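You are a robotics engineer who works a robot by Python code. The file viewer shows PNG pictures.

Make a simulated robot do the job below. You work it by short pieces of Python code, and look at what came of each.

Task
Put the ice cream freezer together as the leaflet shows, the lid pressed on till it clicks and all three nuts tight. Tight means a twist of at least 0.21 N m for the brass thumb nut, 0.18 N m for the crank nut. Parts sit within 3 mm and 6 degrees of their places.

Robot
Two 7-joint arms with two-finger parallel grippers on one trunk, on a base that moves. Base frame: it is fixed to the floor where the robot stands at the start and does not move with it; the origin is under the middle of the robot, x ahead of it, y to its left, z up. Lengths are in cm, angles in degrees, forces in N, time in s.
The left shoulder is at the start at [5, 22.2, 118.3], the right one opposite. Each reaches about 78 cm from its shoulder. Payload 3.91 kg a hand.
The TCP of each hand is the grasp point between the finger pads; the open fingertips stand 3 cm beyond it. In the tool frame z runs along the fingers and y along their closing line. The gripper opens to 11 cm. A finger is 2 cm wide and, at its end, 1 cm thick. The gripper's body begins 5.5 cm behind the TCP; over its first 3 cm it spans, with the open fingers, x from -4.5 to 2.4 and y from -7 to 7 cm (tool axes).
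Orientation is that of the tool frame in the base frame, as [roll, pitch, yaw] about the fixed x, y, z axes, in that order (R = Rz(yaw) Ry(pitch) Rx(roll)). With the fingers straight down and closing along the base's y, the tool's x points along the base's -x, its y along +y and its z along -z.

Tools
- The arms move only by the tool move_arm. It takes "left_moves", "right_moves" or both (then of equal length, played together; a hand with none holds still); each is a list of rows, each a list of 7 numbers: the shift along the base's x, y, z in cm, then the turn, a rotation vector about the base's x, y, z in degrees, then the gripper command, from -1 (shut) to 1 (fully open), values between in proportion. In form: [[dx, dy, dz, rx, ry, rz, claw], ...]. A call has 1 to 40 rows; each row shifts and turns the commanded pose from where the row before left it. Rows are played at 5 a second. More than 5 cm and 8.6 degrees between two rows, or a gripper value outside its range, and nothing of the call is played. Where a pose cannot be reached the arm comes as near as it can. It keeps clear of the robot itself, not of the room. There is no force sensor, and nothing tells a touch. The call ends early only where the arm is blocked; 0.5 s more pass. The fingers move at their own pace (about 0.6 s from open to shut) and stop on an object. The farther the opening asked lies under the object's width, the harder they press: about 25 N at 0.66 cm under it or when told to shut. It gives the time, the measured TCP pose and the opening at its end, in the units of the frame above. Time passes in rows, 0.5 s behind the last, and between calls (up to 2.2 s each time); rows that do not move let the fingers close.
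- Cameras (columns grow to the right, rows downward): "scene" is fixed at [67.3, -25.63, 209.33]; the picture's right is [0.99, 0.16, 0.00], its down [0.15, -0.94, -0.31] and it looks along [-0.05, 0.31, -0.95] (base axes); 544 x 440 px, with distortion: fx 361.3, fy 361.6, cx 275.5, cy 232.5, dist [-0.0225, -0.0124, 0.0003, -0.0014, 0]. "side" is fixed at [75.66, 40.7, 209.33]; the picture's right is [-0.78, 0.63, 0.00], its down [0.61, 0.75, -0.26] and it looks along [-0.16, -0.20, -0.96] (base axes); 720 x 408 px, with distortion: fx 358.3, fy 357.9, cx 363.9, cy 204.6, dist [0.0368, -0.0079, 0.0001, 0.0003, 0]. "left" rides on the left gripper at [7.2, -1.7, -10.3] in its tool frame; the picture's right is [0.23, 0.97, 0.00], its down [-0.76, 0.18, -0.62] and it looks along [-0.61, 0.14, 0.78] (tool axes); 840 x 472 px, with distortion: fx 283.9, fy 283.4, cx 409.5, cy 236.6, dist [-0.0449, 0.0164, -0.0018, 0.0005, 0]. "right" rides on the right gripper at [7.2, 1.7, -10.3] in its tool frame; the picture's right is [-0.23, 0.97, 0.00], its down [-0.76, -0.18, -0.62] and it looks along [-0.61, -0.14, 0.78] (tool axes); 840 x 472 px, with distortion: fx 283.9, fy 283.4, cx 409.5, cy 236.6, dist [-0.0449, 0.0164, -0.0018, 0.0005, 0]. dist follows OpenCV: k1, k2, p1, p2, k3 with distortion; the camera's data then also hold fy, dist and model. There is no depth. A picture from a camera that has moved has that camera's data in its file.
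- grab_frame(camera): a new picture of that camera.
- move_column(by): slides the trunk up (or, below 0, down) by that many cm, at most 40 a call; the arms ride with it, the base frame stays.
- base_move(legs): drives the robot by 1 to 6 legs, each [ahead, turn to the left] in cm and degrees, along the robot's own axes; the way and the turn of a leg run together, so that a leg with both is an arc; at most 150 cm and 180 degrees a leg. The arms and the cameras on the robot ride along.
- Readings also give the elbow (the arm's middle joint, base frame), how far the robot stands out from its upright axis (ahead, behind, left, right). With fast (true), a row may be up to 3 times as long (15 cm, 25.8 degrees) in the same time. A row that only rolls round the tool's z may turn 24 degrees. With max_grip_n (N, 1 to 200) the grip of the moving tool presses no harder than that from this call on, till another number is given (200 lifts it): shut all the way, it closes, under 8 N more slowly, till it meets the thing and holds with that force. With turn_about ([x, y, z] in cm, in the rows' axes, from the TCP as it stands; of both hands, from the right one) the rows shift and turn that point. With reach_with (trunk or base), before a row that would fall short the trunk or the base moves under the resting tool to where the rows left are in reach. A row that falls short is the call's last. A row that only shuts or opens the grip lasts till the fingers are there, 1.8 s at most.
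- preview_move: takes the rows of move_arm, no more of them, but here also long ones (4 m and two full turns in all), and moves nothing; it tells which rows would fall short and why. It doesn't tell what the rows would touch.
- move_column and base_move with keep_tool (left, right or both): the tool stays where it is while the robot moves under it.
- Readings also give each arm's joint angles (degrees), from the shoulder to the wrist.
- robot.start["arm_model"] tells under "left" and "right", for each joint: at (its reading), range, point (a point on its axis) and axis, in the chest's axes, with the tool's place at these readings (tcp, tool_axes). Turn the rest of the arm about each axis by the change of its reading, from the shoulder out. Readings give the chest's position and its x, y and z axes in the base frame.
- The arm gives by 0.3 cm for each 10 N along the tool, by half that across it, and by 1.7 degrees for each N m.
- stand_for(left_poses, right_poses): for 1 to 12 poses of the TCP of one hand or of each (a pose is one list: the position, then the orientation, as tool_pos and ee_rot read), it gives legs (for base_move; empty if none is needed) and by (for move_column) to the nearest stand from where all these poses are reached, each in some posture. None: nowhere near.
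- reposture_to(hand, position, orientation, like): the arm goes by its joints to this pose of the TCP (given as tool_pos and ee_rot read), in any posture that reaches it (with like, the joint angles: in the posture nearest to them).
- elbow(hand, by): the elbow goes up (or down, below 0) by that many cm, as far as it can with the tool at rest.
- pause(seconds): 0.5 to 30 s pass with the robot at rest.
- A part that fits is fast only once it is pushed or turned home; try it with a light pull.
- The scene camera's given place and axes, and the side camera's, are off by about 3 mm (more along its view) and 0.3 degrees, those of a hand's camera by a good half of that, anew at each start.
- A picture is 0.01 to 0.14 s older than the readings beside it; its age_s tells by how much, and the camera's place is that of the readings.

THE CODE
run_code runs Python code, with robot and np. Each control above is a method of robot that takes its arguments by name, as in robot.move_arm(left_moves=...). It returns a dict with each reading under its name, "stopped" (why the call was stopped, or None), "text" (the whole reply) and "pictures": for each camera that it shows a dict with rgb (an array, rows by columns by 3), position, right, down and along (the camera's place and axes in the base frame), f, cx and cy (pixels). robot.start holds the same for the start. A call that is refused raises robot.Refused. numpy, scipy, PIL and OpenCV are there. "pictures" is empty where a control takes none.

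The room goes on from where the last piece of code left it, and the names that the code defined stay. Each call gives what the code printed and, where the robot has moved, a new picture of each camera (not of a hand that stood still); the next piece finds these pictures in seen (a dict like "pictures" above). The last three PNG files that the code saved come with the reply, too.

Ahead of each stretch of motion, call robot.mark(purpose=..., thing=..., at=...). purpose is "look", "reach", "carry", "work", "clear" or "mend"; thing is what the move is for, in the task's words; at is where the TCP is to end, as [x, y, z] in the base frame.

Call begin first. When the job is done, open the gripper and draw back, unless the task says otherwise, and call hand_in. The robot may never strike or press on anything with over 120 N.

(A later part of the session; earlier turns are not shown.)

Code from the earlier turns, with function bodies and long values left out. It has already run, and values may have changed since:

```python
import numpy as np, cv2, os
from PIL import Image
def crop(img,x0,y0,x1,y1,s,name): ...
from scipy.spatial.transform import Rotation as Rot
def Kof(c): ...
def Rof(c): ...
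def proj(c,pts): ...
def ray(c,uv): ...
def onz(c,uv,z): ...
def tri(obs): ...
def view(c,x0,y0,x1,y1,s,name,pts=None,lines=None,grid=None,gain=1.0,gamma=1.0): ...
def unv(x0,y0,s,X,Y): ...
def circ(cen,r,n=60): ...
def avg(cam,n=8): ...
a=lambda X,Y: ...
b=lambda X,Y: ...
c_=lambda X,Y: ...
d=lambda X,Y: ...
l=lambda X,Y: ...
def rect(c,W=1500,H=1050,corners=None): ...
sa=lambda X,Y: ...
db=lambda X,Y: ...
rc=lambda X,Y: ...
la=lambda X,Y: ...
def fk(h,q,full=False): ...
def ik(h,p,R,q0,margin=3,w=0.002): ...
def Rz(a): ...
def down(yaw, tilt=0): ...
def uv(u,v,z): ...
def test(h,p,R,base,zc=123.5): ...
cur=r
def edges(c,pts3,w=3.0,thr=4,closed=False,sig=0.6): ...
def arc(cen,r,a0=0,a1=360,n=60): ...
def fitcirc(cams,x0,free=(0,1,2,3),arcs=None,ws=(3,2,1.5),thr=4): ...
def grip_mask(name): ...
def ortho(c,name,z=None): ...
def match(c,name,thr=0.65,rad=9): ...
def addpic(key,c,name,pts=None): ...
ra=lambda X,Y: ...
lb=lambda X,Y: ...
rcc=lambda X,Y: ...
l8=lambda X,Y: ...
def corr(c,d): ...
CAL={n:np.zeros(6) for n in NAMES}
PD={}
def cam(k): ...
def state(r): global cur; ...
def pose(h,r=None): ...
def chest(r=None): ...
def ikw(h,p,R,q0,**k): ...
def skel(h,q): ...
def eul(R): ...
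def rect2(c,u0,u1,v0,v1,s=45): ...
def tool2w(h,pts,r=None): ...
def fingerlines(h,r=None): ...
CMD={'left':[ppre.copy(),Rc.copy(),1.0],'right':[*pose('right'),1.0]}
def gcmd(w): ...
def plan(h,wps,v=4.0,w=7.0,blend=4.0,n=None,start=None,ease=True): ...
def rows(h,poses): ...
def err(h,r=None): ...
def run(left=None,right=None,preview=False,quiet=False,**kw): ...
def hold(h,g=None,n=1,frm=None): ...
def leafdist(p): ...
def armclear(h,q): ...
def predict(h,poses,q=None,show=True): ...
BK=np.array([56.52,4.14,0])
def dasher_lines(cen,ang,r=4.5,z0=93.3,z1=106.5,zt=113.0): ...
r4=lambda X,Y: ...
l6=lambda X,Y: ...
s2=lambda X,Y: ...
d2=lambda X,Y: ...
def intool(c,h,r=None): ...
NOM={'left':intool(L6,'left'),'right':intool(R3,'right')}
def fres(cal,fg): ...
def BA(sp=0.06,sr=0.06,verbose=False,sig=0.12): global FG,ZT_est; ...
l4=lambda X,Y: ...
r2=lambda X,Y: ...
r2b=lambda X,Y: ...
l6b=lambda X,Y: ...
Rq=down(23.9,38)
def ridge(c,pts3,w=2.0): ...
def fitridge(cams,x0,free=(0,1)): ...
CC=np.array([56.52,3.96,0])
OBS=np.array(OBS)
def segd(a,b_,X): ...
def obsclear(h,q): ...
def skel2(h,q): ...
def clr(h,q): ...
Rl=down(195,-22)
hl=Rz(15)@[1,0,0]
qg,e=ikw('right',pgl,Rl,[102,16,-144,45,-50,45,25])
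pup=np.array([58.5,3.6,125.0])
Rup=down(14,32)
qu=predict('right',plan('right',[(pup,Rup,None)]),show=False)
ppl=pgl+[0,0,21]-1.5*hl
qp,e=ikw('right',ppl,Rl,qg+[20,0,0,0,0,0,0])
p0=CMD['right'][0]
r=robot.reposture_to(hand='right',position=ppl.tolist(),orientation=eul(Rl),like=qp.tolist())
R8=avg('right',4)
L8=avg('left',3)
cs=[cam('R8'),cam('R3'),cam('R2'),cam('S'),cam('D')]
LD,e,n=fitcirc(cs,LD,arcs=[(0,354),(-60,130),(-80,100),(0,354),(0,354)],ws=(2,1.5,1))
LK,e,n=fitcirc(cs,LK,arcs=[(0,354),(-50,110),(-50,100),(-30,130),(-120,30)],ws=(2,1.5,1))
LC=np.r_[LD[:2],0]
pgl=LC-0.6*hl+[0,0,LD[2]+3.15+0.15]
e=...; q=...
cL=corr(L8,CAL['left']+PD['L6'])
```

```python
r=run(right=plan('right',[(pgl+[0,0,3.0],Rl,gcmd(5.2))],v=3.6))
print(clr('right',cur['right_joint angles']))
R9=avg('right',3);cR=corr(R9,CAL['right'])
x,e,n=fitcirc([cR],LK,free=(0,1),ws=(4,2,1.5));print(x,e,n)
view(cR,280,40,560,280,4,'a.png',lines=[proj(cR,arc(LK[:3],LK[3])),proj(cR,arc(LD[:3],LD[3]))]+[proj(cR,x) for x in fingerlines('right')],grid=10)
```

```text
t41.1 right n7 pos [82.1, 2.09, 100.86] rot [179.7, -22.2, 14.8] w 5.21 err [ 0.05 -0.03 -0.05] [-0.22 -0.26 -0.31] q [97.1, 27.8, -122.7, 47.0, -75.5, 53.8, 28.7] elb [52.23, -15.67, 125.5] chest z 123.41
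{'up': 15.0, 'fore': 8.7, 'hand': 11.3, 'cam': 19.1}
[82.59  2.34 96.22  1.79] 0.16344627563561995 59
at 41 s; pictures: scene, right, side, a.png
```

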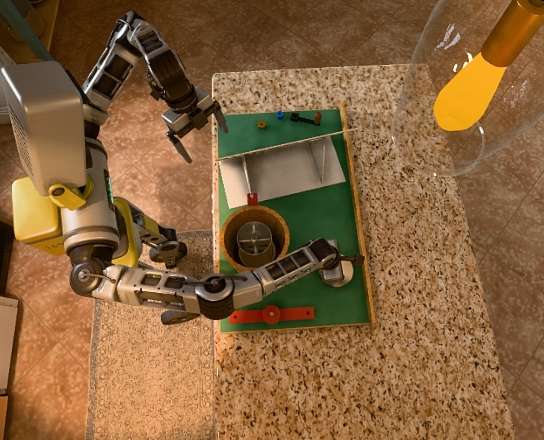

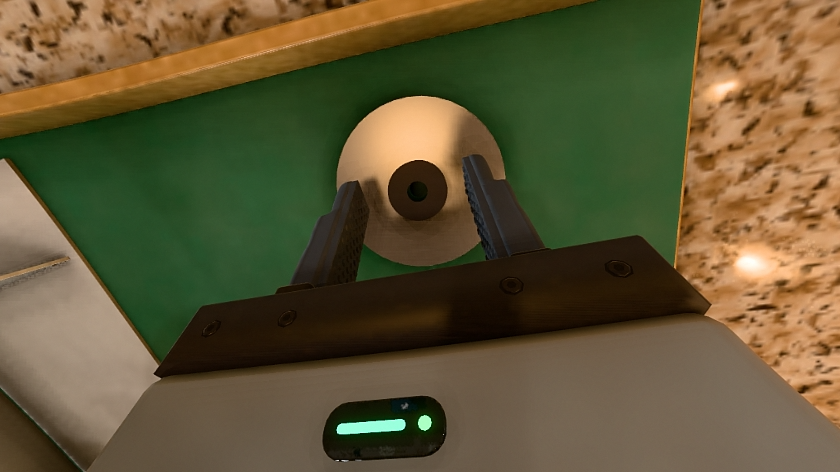

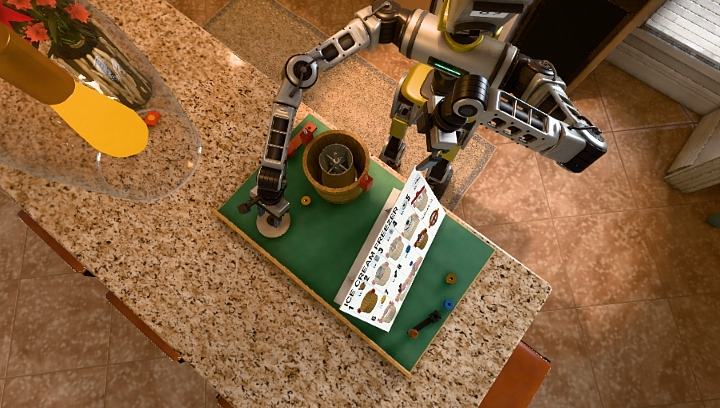

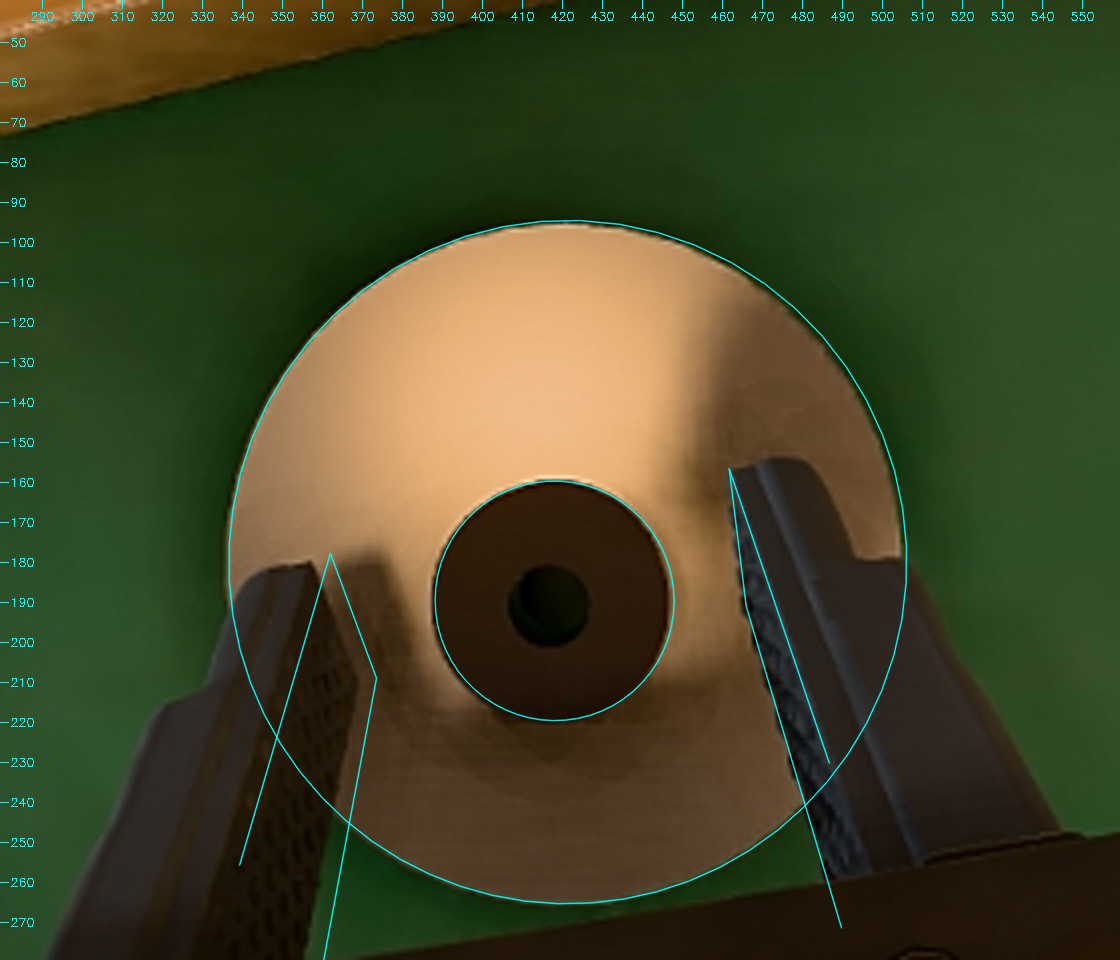

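```python
q=np.array(cur['right_joint angles'])
q,e=ikw('right',pgl,Rl,q+[0,0,3,0,0,0,0]);print(q.round(),clr('right',q))
L9=avg('left',2);cL=corr(L9,CAL['left']+PD['L6']);k=skel2('right',cur['right_joint angles'])
view(cL,180,130,460,300,4.5,'a.png',lines=[proj(cL,np.linspace(k['f0'],k['wr'],10)),proj(cL,np.linspace(k['sh'],k['el'],10))],pts=proj(cL,OBS[:1]),grid=10,gamma=0.7)
cS4=corr(seen['scene'],CAL['scene']);cD4=corr(seen['side'],CAL['side'])
view(cD4,240,30,380,230,5,'b.png',lines=[proj(cD4,np.linspace(k['f0'],k['wr'],10))],pts=proj(cD4,OBS[:1]),grid=10,gamma=0.7)
```

```text
[  93.   27. -121.   45.  -77.   52.   28.] {'up': 13.4, 'fore': 6.8, 'hand': 10.3, 'cam': 18.9}
at 41 s; pictures: a.png, b.png
```

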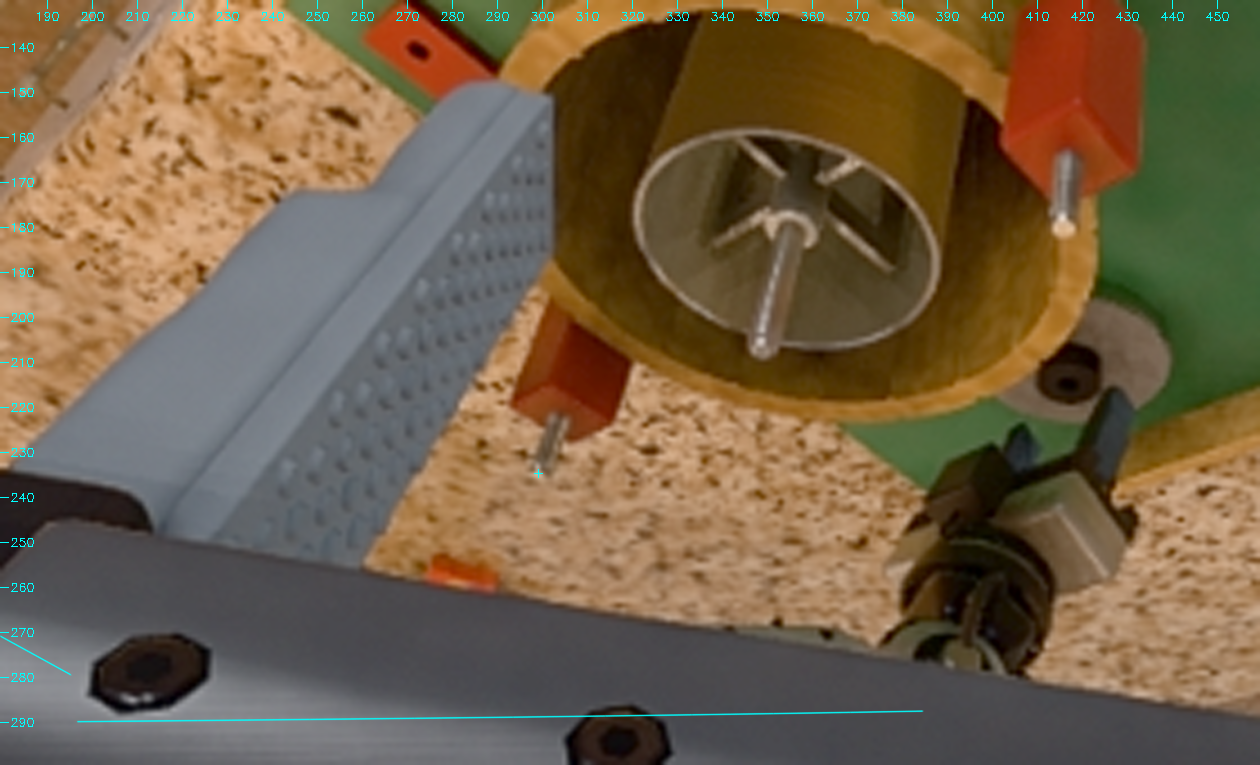

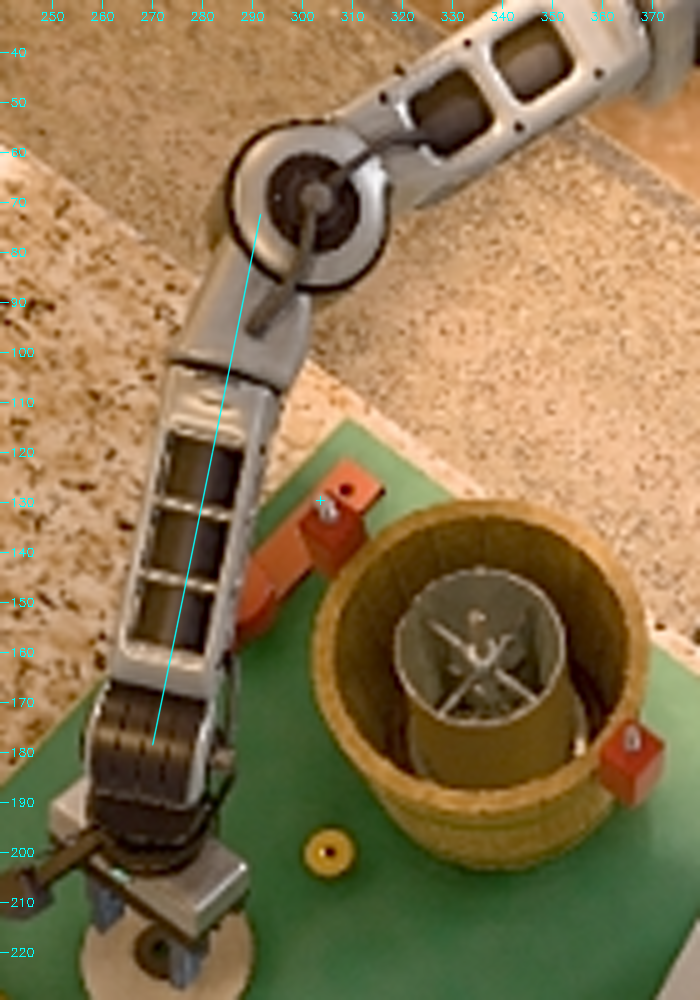

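```python
def camT(h,img,r=None,pr_=None):
    """hand camera placed by the TCP pose and the mount found from the fingertips"""
    p,R=pr_ if pr_ is not None else pose(h,r);t=corr(NOM[h],CAL[h]);o=dict(img)
    o['position']=p+R@t['position'];o['right'],o['down'],o['along']=Rof(t)@R.T;return o
print(intool(R9,'right')['position'],intool(L9,'left')['position'])
cT=camT('right',R9);x,e,n=fitcirc([cT],LK,free=(0,1),ws=(4,2,1.5));print(x,e,n)
pR,RR_=pose('right');dxy=(x[:3]-0.6*hl-pR)[:2];print(dxy)
pg3=np.r_[CMD['right'][0][:2]+dxy,pgl[2]]
ps=plan('right',[(pg3,Rl,gcmd(4.8))],n=3)
r=run(right=ps+hold('right',-1,frm=ps[-1]))
R10=avg('right',3);cT=camT('right',R10);print(intool(R10,'right')['position'])
x,e,n=fitcirc([cT],LK,free=(0,1,2),ws=(4,2,1.5));print(x,e,n)
pR,RR_=pose('right');lid_t=RR_.T@(x[:3]-pR);print('knob top in tool',lid_t,x[:3]-pR)
view(cT,280,60,560,300,4,'a.png',lines=[proj(cT,arc(x[:3],x[3])),proj(cT,arc([x[0],x[1],LD[2]],LD[3]))]+[proj(cT,x) for x in fingerlines('right')],grid=10)
```

```text
[  7.3    1.61 -10.26] [  7.21  -1.66 -10.48]
[82.57  2.19 96.22  1.79] 0.14954326080390662 59
[-0.11 -0.05]
t42.6 right n4 pos [81.93, 2.13, 97.84] rot [180.0, -22.1, 14.9] w 3.37 err [-0.01  0.06 -0.07] [ 0.03 -0.1  -0.1 ] q [93.7, 27.1, -122.7, 45.7, -76.1, 50.9, 28.9] elb [52.28, -15.1, 124.26] chest z 123.41
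[  7.22   1.52 -10.33]
[82.63  2.29 96.33  1.79] 0.20344183188269563 54
knob top in tool [0.09 0.03 1.67] [ 0.7   0.16 -1.51]
at 43 s; pictures: scene, right, side, a.png
```

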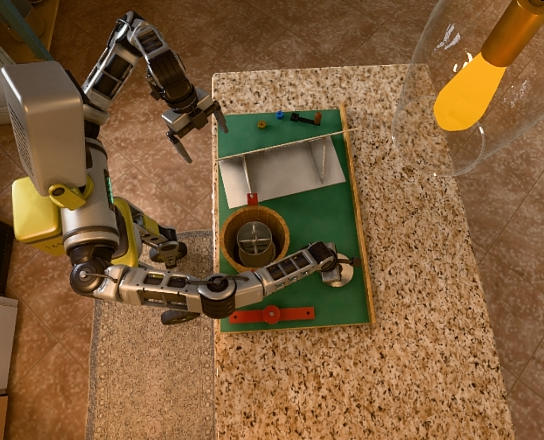

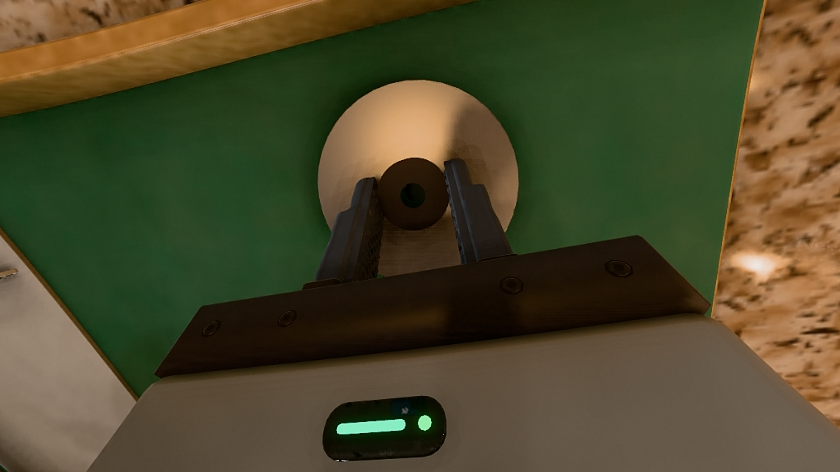

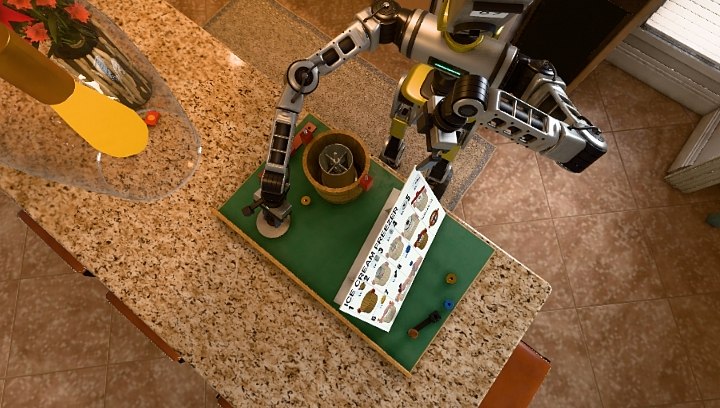

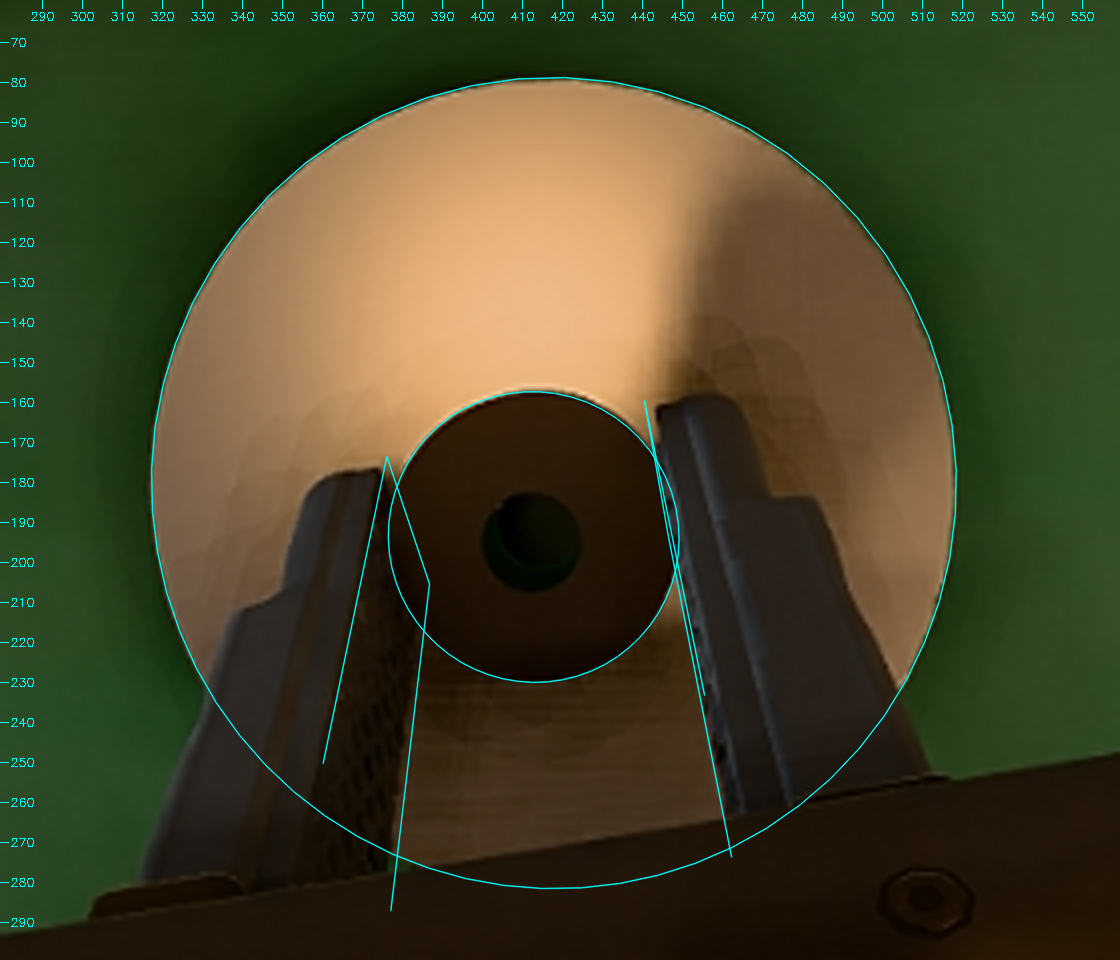

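```python
S4=avg('scene',4);D4=avg('side',4);cS4=corr(S4,CAL['scene']);cD4=corr(D4,CAL['side']);cL=corr(L9,CAL['left']+PD['L6'])
xc,e,n=fitridge([cL,cS4,cD4],[56.55,3.98,110.68,4.88],free=(0,1,2));print('can',xc,e,n);CC=np.r_[xc[:2],0];ZC=xc[2]
st=np.array([CC[0],CC[1],114.75])
Image.fromarray(np.hstack([view(cL,335,190,365,220,16,None,pts=proj(cL,st),grid=5),view(cS4,238,220,268,250,16,None,pts=proj(cS4,st),grid=5),view(cD4,320,140,350,170,16,None,pts=proj(cD4,st),grid=5)])).save('a.png')
off=x[:3]-pR
phl=np.array([CC[0],CC[1],119.1])-off
pr=plan('right',[(pg3+[0,0,5],Rl,-1),(pg3+[-1.5,0,17],Rl,-1),([73,3,123],Rl,-1),(phl+[3,0,1.8],Rl,-1),(phl,Rl,-1)],v=4.2,blend=3.5)
q=np.array(cur['right_joint angles'])
for p,R,g in pr:
    q,e=ikw('right',p,R,q);lidc=p+off-[0,0,2.9];print(p.round(1),q.round(),clr('right',q),round(float(min(np.linalg.norm(OBS-y,axis=1).min() for y in arc(lidc,5.5,0,350,36))),1))
run(right=pr,preview=True)
```

```text
can [ 56.56   3.97 110.47   4.88] 0.16055252643337756 164
[ 81.9   2.1 100. ] [  96.   28. -122.   47.  -76.   53.   29.] {'up': 14.7, 'fore': 8.2, 'hand': 11.0, 'cam': 18.9} 18.2
[ 81.7   2.1 104.1] [ 101.   29. -122.   50.  -76.   57.   29.] {'up': 16.8, 'fore': 10.9, 'hand': 12.3, 'cam': 19.6} 14.9
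[ 81.3   2.1 108.3] [ 106.   30. -122.   52.  -75.   61.   29.] {'up': 18.9, 'fore': 13.7, 'hand': 13.3, 'cam': 20.8} 12.0
[ 80.7   2.1 112.4] [ 110.   30. -121.   53.  -74.   65.   29.] {'up': 20.8, 'fore': 16.4, 'hand': 14.2, 'cam': 22.7} 9.8
[ 79.2   2.2 116. ] [ 115.   31. -121.   57.  -74.   69.   31.] {'up': 23.1, 'fore': 19.0, 'hand': 14.0, 'cam': 24.1} 8.1
[ 76.5   2.6 119.2] [ 121.   33. -121.   64.  -74.   72.   36.] {'up': 25.7, 'fore': 21.4, 'hand': 12.7, 'cam': 25.0} 6.9
[ 73.6   2.9 121.9] [ 126.   35. -121.   71.  -74.   75.   40.] {'up': 28.0, 'fore': 23.6, 'hand': 12.0, 'cam': 26.0} 7.6
[ 69.9   3.2 122.9] [ 130.   37. -121.   81.  -75.   76.   47.] {'up': 29.8, 'fore': 24.7, 'hand': 10.8, 'cam': 25.7} 8.2
[ 65.8   3.4 122.7] [ 134.   40. -121.   92.  -76.   77.   54.] {'up': 30.7, 'fore': 25.1, 'hand': 9.6, 'cam': 23.8} 5.7
[ 61.6   3.7 122.5] [ 137.   41. -121.  101.  -76.   77.   62.] {'up': 31.3, 'fore': 25.6, 'hand': 8.0, 'cam': 21.7} 3.4
[ 57.7   3.8 121.5] [ 140.   42. -120.  110.  -76.   77.   69.] {'up': 31.6, 'fore': 25.2, 'hand': 4.7, 'cam': 19.6} 4.4
[ 55.9   3.8 120.6] [ 140.   43. -121.  114.  -76.   76.   73.] {'up': 31.6, 'fore': 24.8, 'hand': 3.2, 'cam': 18.4} 5.6
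preview 12 rows: every row is in reach
at 43 s; pictures: scene, side, a.png
```

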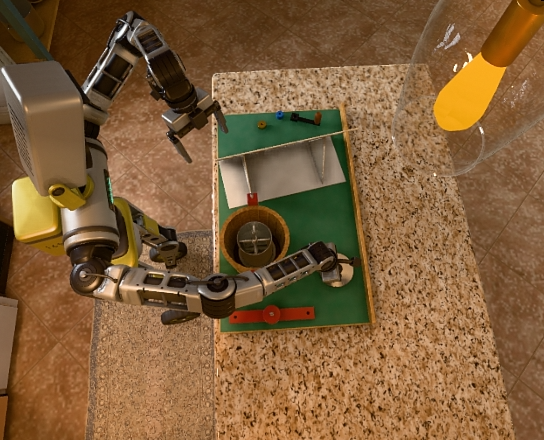

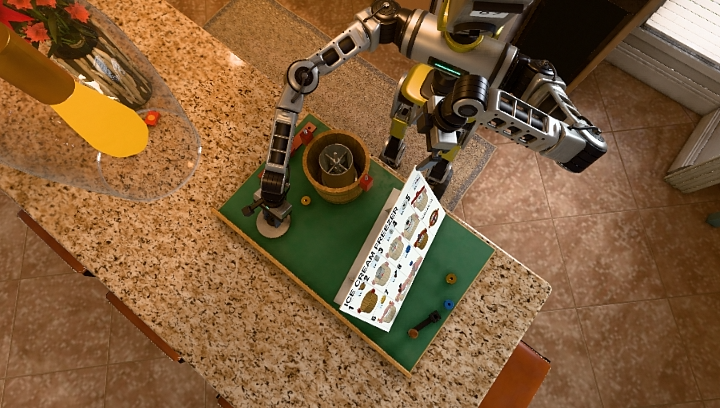

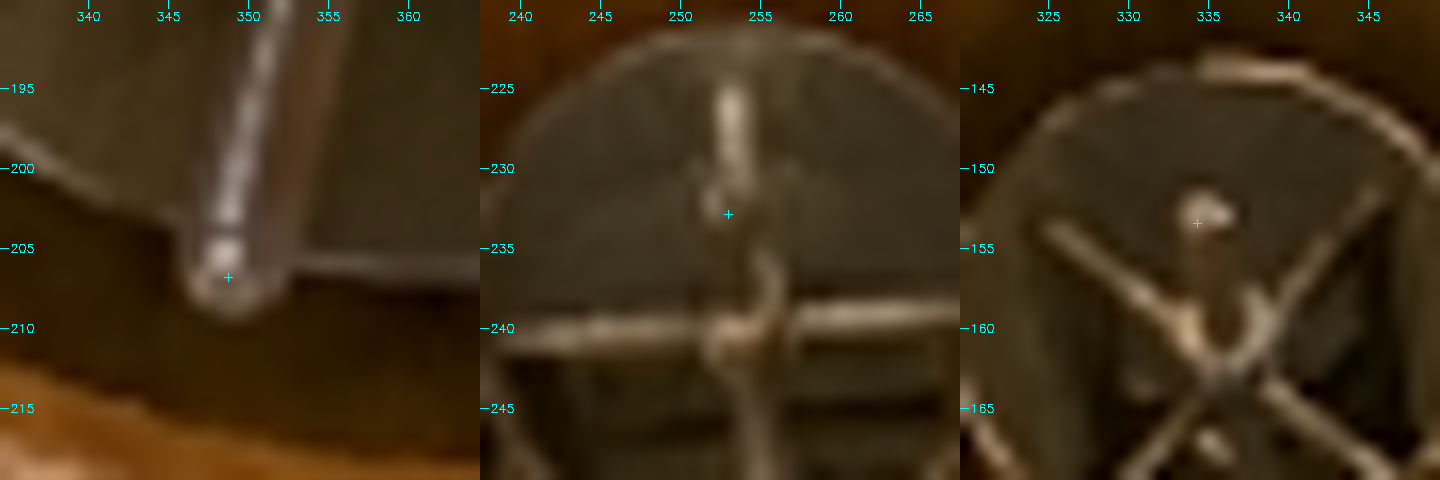

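```python
robot.mark(purpose='carry',thing='lid',at=(phl+[0,0,-6.5]).tolist())
r=run(right=pr)
R11=avg('right',4);L10=avg('left',3);print(intool(R11,'right')['position'])
addpic('R11',R11,'right');BA();print(CAL['right'],PD['R11'])
cR=cam('R11');cL=corr(L10,CAL['left']+PD['L6']);pR,RR_=pose('right')
xk,e,n=fitcirc([cR],[*(pR+RR_@lid_t),1.79],free=(0,1),ws=(4,2,1.5));print('knob',xk,e,n)
xd,e,n=fitcirc([cR,cL],[*(pR+RR_@lid_t-[0,0,1.61]),5.53],free=(0,1,2),arcs=[(-110,120),(-70,60)],ws=(3,2,1.5));print('disc',xd,e,n)
view(cR,370,150,460,240,10,'a.png',lines=[proj(cR,arc(xk[:3],0.61)),proj(cR,arc(xk[:3]-[0,0,1.9],0.61))],pts=proj(cR,st),grid=10,gamma=0.55)
view(cL,280,140,430,280,7,'b.png',lines=[proj(cL,arc(xd[:3],5.53))],grid=10)
```

```text
t45.5 right n12 pos [55.71, 3.72, 120.59] rot [179.9, -22.1, 14.9] w 3.37 err [-0.16 -0.1  -0.02] [-0.06 -0.12 -0.14] q [141.2, 42.4, -121.5, 114.5, -76.0, 75.6, 73.4] elb [44.42, -26.36, 140.7] chest z 123.3
[  7.38   1.68 -10.24]
R11 19
[-0.13  0.27 -0.03 -0.19 -0.12 -0.03] [ 0.05  0.04 -0.01 -0.03  0.01  0.03]
knob [ 56.54   3.9  119.08   1.79] 0.16394242803622305 53
disc [ 56.54   3.9  117.33   5.53] 0.17394464948909968 102
at 45 s; pictures: scene, right, side, a.png, b.png
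```

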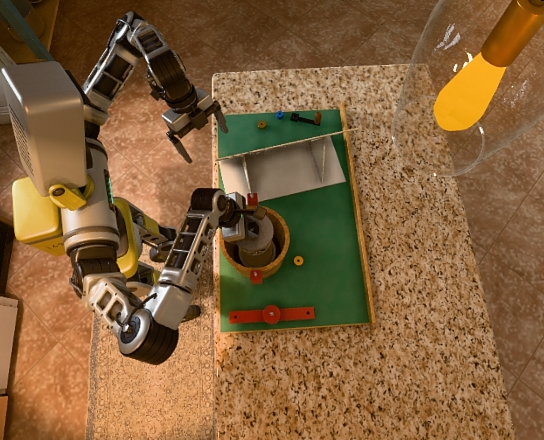

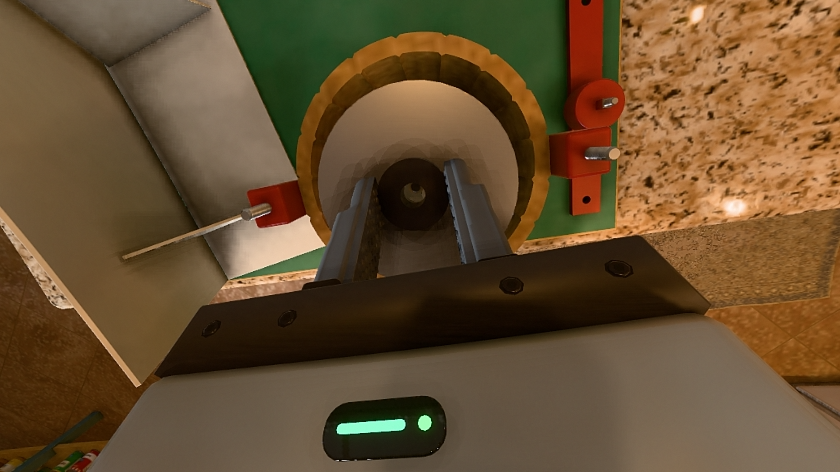

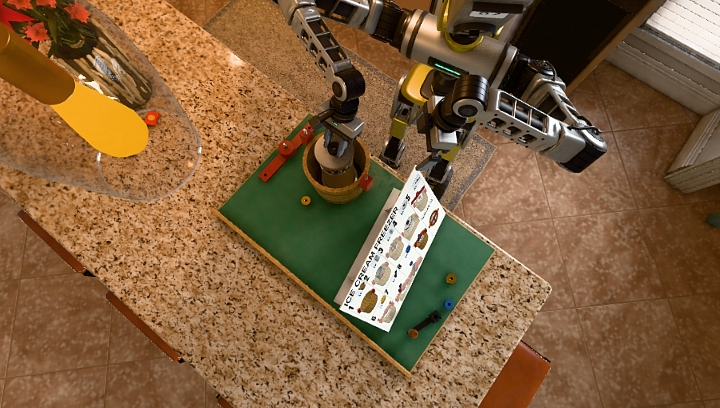

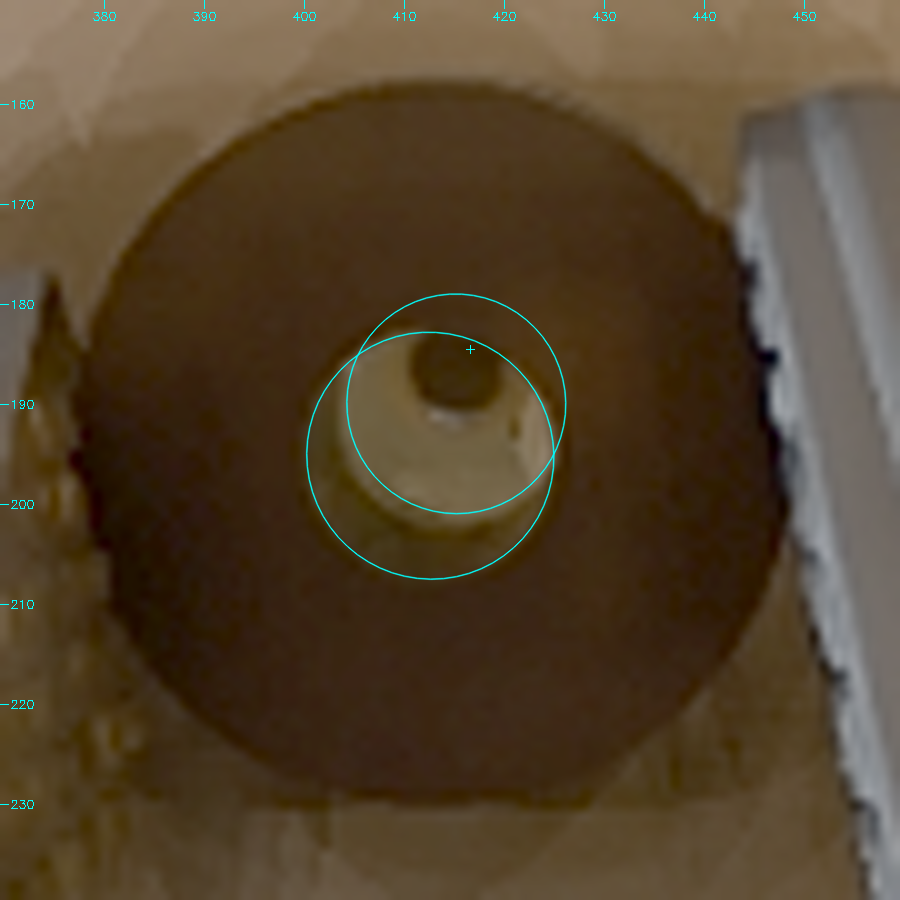

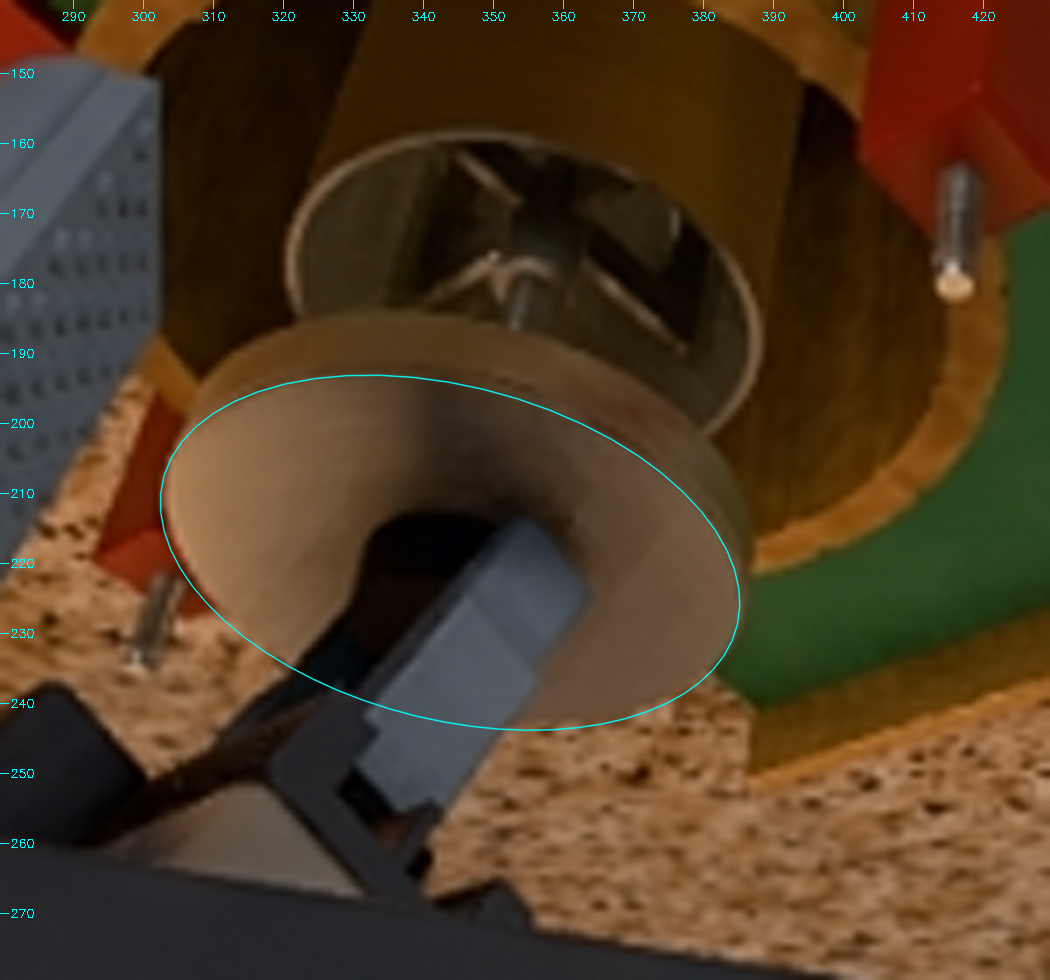

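```python
sh=onz(cR,[415.0,186.3],114.75)[0];print('shaft',sh)
xc,e,n=fitridge([cL,corr(S4,CAL['scene']),corr(D4,CAL['side'])],[56.55,3.98,110.6,4.88],free=(0,1));print('can',xc)
xb,e,n=fitcirc([cR],[*BK[:2],110.3,10.0],free=(0,1),arcs=[(-100,110)]);print('bucket',xb,e)
d1=np.r_[(0.6*sh[:2]+0.4*xc[:2])-xk[:2],0];print(d1)
p0=CMD['right'][0]+d1
a1=plan('right',[(p0+[0,0,-1.2],None,None)],n=2,ease=False);a2=plan('right',[(p0+[0,0,-4.6],None,None)],n=5,start=a1[-1],ease=False)
r=run(right=a1+a2)
R12=avg('right',3);L10=avg('left',3);cR=corr(R12,CAL['right']);cL=corr(L10,CAL['left']+PD['L6']);pR,RR_=pose('right')
xk,e,n=fitcirc([cR],[*(pR+RR_@lid_t),1.79],free=(0,1),ws=(4,2,1.5));print('knob',xk,e,n)
xd,e,n=fitcirc([cR,cL],[*(pR+RR_@lid_t-[0,0,1.61]),5.53],free=(0,1,2),arcs=[(-110,120),(-70,60)],ws=(3,2,1.5));print('disc',xd,e,n)
print('bucket',fitcirc([cR],[*BK[:2],110.3,10.0],free=(0,1),arcs=[(-100,110)]))
view(cR,370,150,460,240,8,'a.png',grid=10,gamma=0.55)
view(cL,280,130,430,260,7,'b.png',lines=[proj(cL,arc(xd[:3],5.53))],grid=10)
```

```text
shaft [ 56.44   4.06 114.75]
can [ 56.56   3.97 110.6    4.88]
bucket [ 56.63   4.1  110.3   10.  ] 0.22990734590644707
[-0.06  0.13  0.  ]
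t47.2 right n7 pos [55.73, 3.94, 116.03] rot [179.9, -22.0, 14.9] w 3.37 err [-0.08 -0.01  0.02] [-0.09 -0.02 -0.14] q [136.6, 42.6, -124.0, 118.2, -82.6, 70.9, 78.3] elb [45.78, -26.03, 139.2] chest z 123.3
knob [ 56.56   4.32 114.52   1.79] 0.1971764649008741 59
disc [ 56.56   4.32 112.81   5.53] 0.21326326069103066 110
bucket (array([ 56.64,   4.32, 110.3 ,  10.  ]), np.float64(0.36681422988799384), 48)
at 47 s; pictures: scene, right, side, a.png, b.png
```

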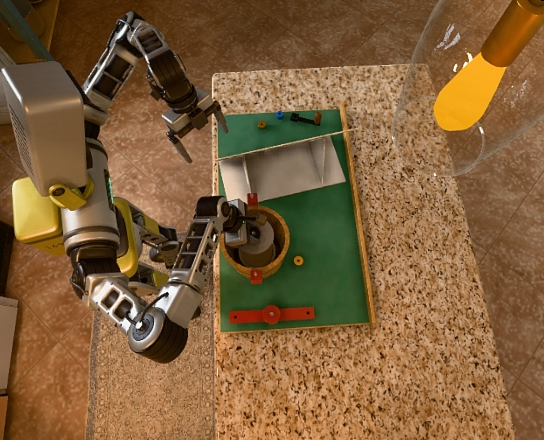

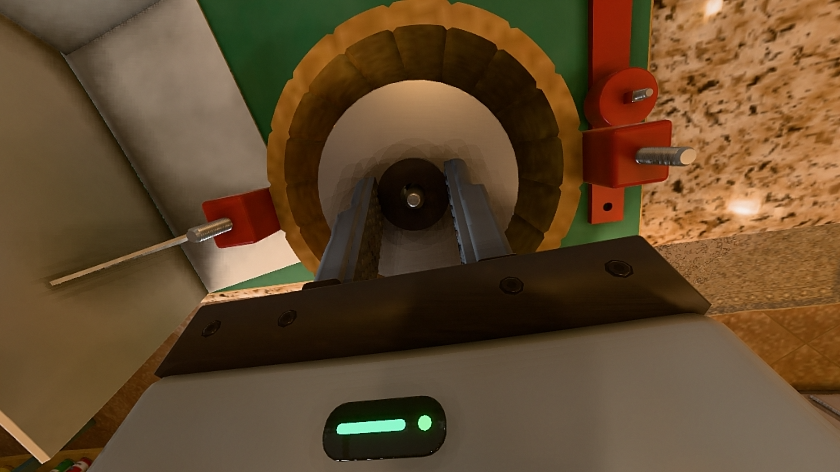

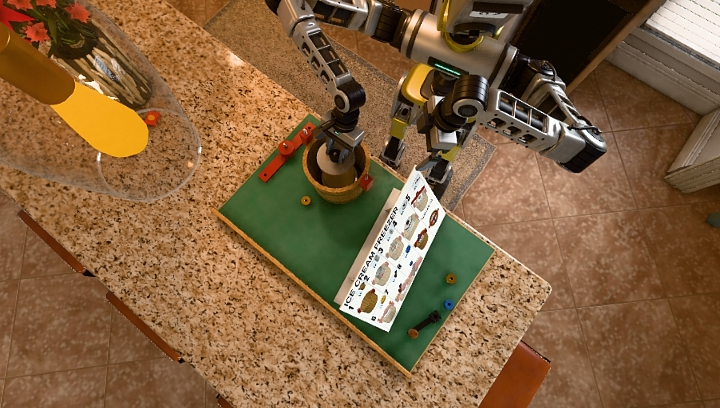

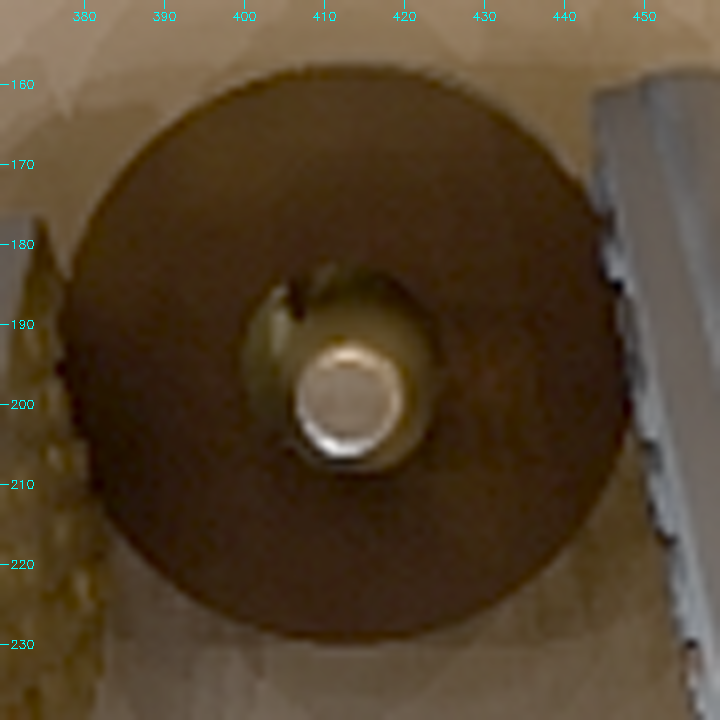

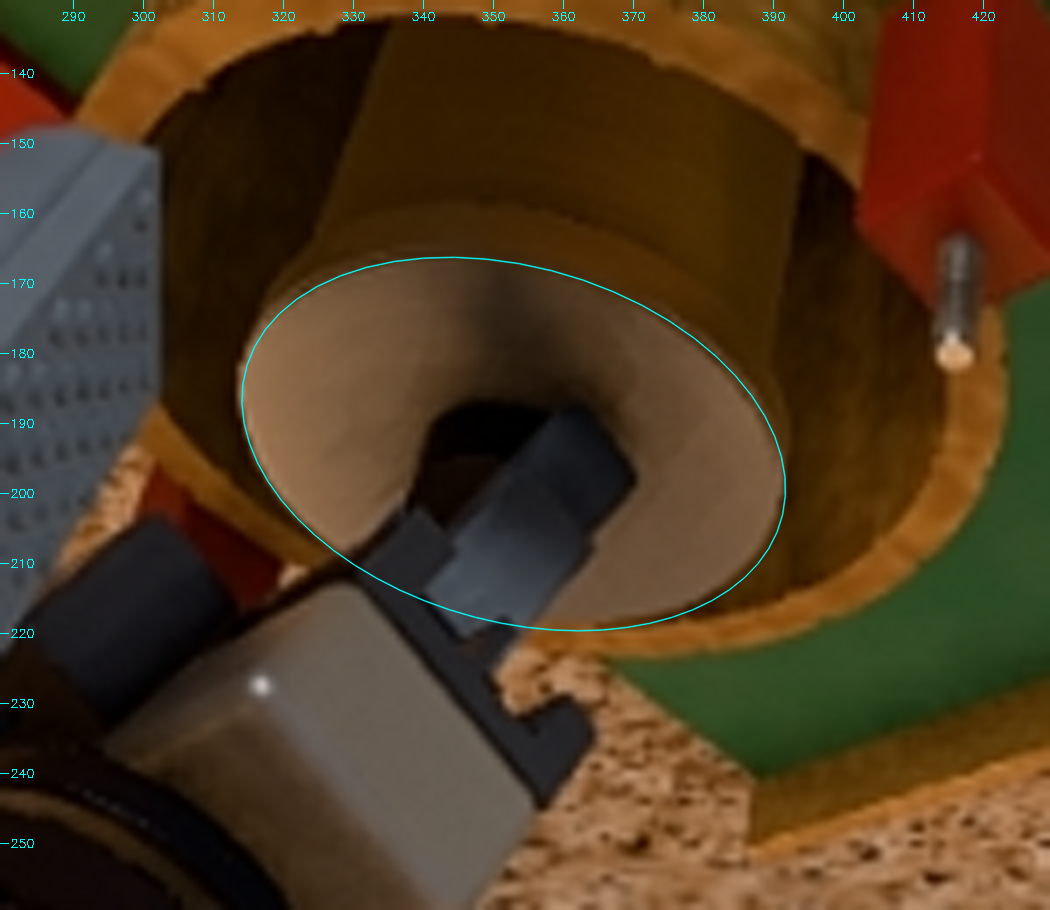

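```python
def lidstate():
    R_=avg('right',2);L_=avg('left',2);pR,RR_=pose('right');cR=camT('right',R_);cL=corr(L_,CAL['left']+PD['L6'])
    xd,e,n=fitcirc([cR],[*(pR+RR_@lid_t-[0,0,1.61]),5.53],free=(0,1,2),arcs=[(-110,120)],ws=(4,2,1.5))
    xb,e2,n=fitcirc([cR],[*BK[:2],110.3,10.0],free=(0,1,2),arcs=[(-100,110)],ws=(4,2,1.5))
    print('disc',xd,'bucket',xb,'disc-bucket',(xd-xb)[:3],'in tool',RR_.T@(xd[:3]-pR))
    view(cL,280,130,430,260,7,'b.png',lines=[proj(cL,arc([56.56,3.97,110.9],5.53))],grid=10)
    return R_,L_
p0=CMD['right'][0]+[0.06,-0.11,0]
robot.mark(purpose='work',thing='lid',at=[p0[0],p0[1],114.0])
r=run(right=plan('right',[([p0[0],p0[1],115.5],None,None),([p0[0],p0[1],113.5],None,None)],n=6,blend=0,ease=False))
_=lidstate()
```

```text
t49.0 right n6 pos [55.75, 3.82, 114.41] rot [179.9, -22.8, 15.1] w 3.37 err [-0.12 -0.02  0.91] [ 0.12 -0.8   0.06] q [135.4, 42.6, -126.1, 119.8, -85.9, 68.4, 80.3] elb [46.14, -25.84, 139.06] chest z 123.47
disc [ 56.44   3.99 111.16   5.53] bucket [ 56.43   4.12 110.44  10.  ] disc-bucket [ 0.01 -0.13  0.72] in tool [-0.61  0.01  3.27]
at 49 s; pictures: scene, right, side, b.png
```

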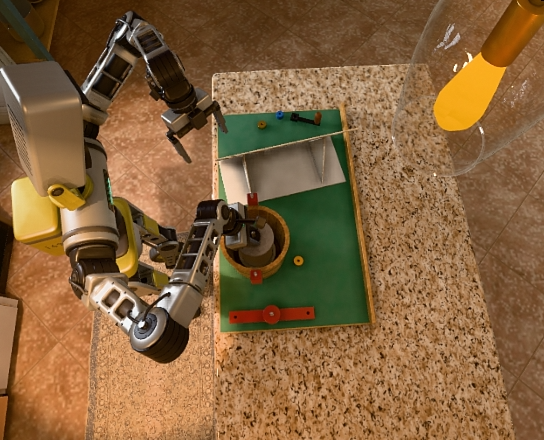

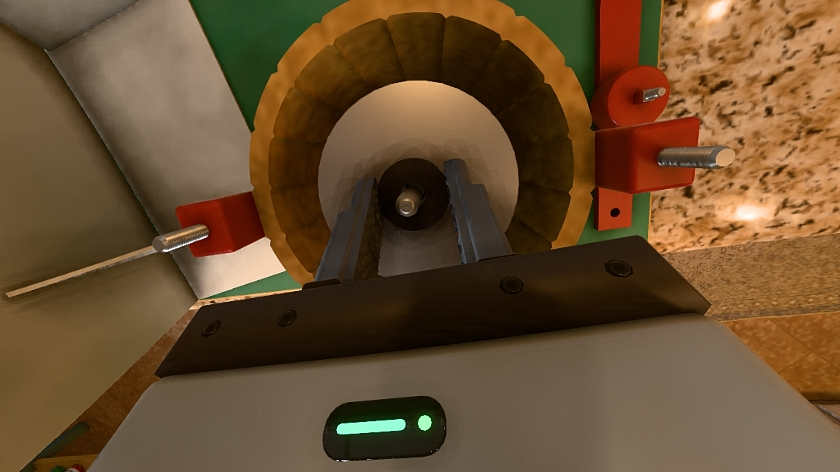

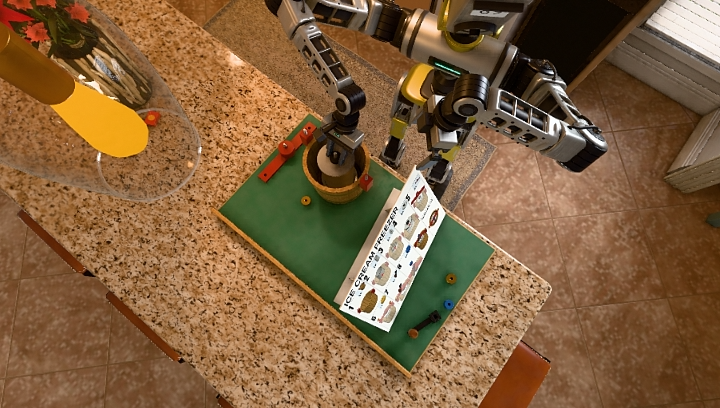

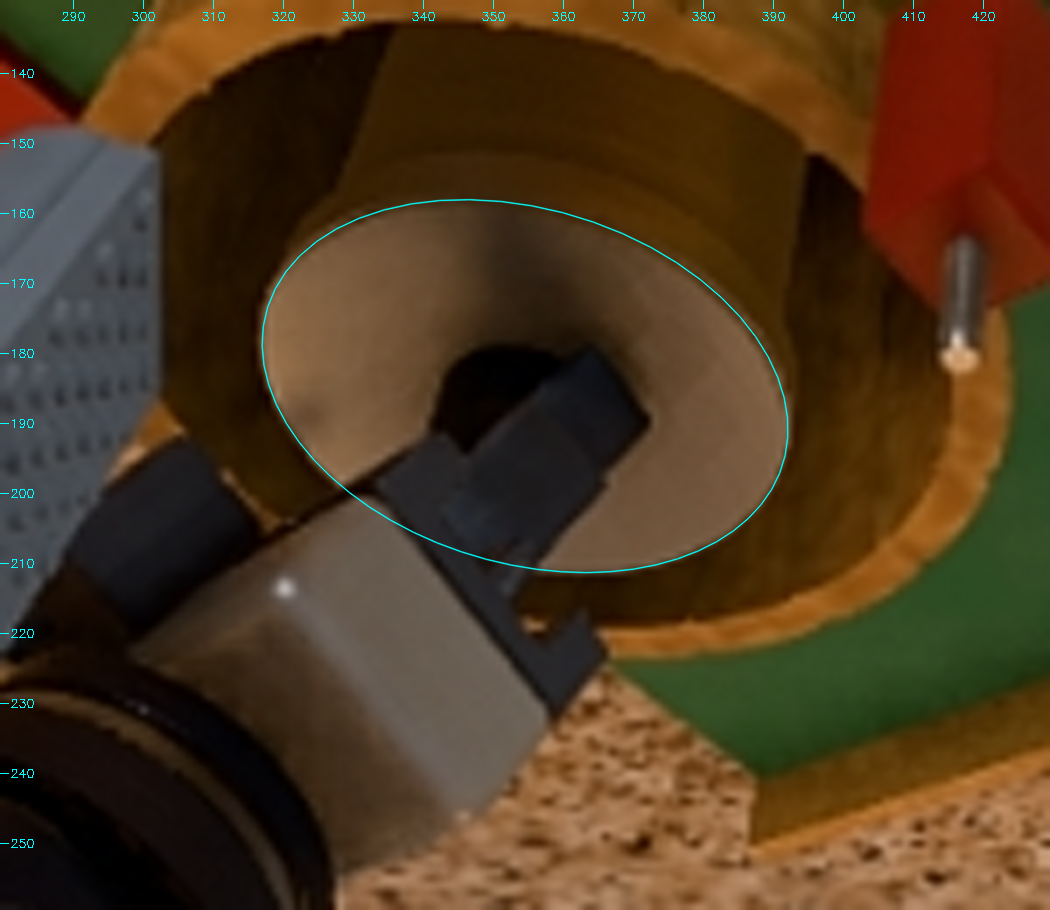

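```python
Rl2=Rot.from_rotvec(np.radians([-0.2,0.9,0])).as_matrix()@Rl
r=run(right=plan('right',[([p0[0]+0.1,p0[1],112.75],Rl2,None)],n=3,ease=False))
_=lidstate()
```

```text
t49.9 right n3 pos [55.82, 3.83, 114.24] rot [180.0, -22.8, 15.3] w 3.37 err [-0.15 -0.01  1.49] [ 0.41 -1.67  0.3 ] q [135.0, 42.7, -125.9, 119.6, -86.0, 68.3, 79.9] elb [46.15, -25.71, 139.0] chest z 123.46
disc [ 56.51   4.   111.07   5.53] bucket [ 56.51   4.12 110.34  10.  ] disc-bucket [ 0.   -0.12  0.72] in tool [-0.58  0.01  3.2 ]
at 50 s; pictures: scene, side, b.png
```

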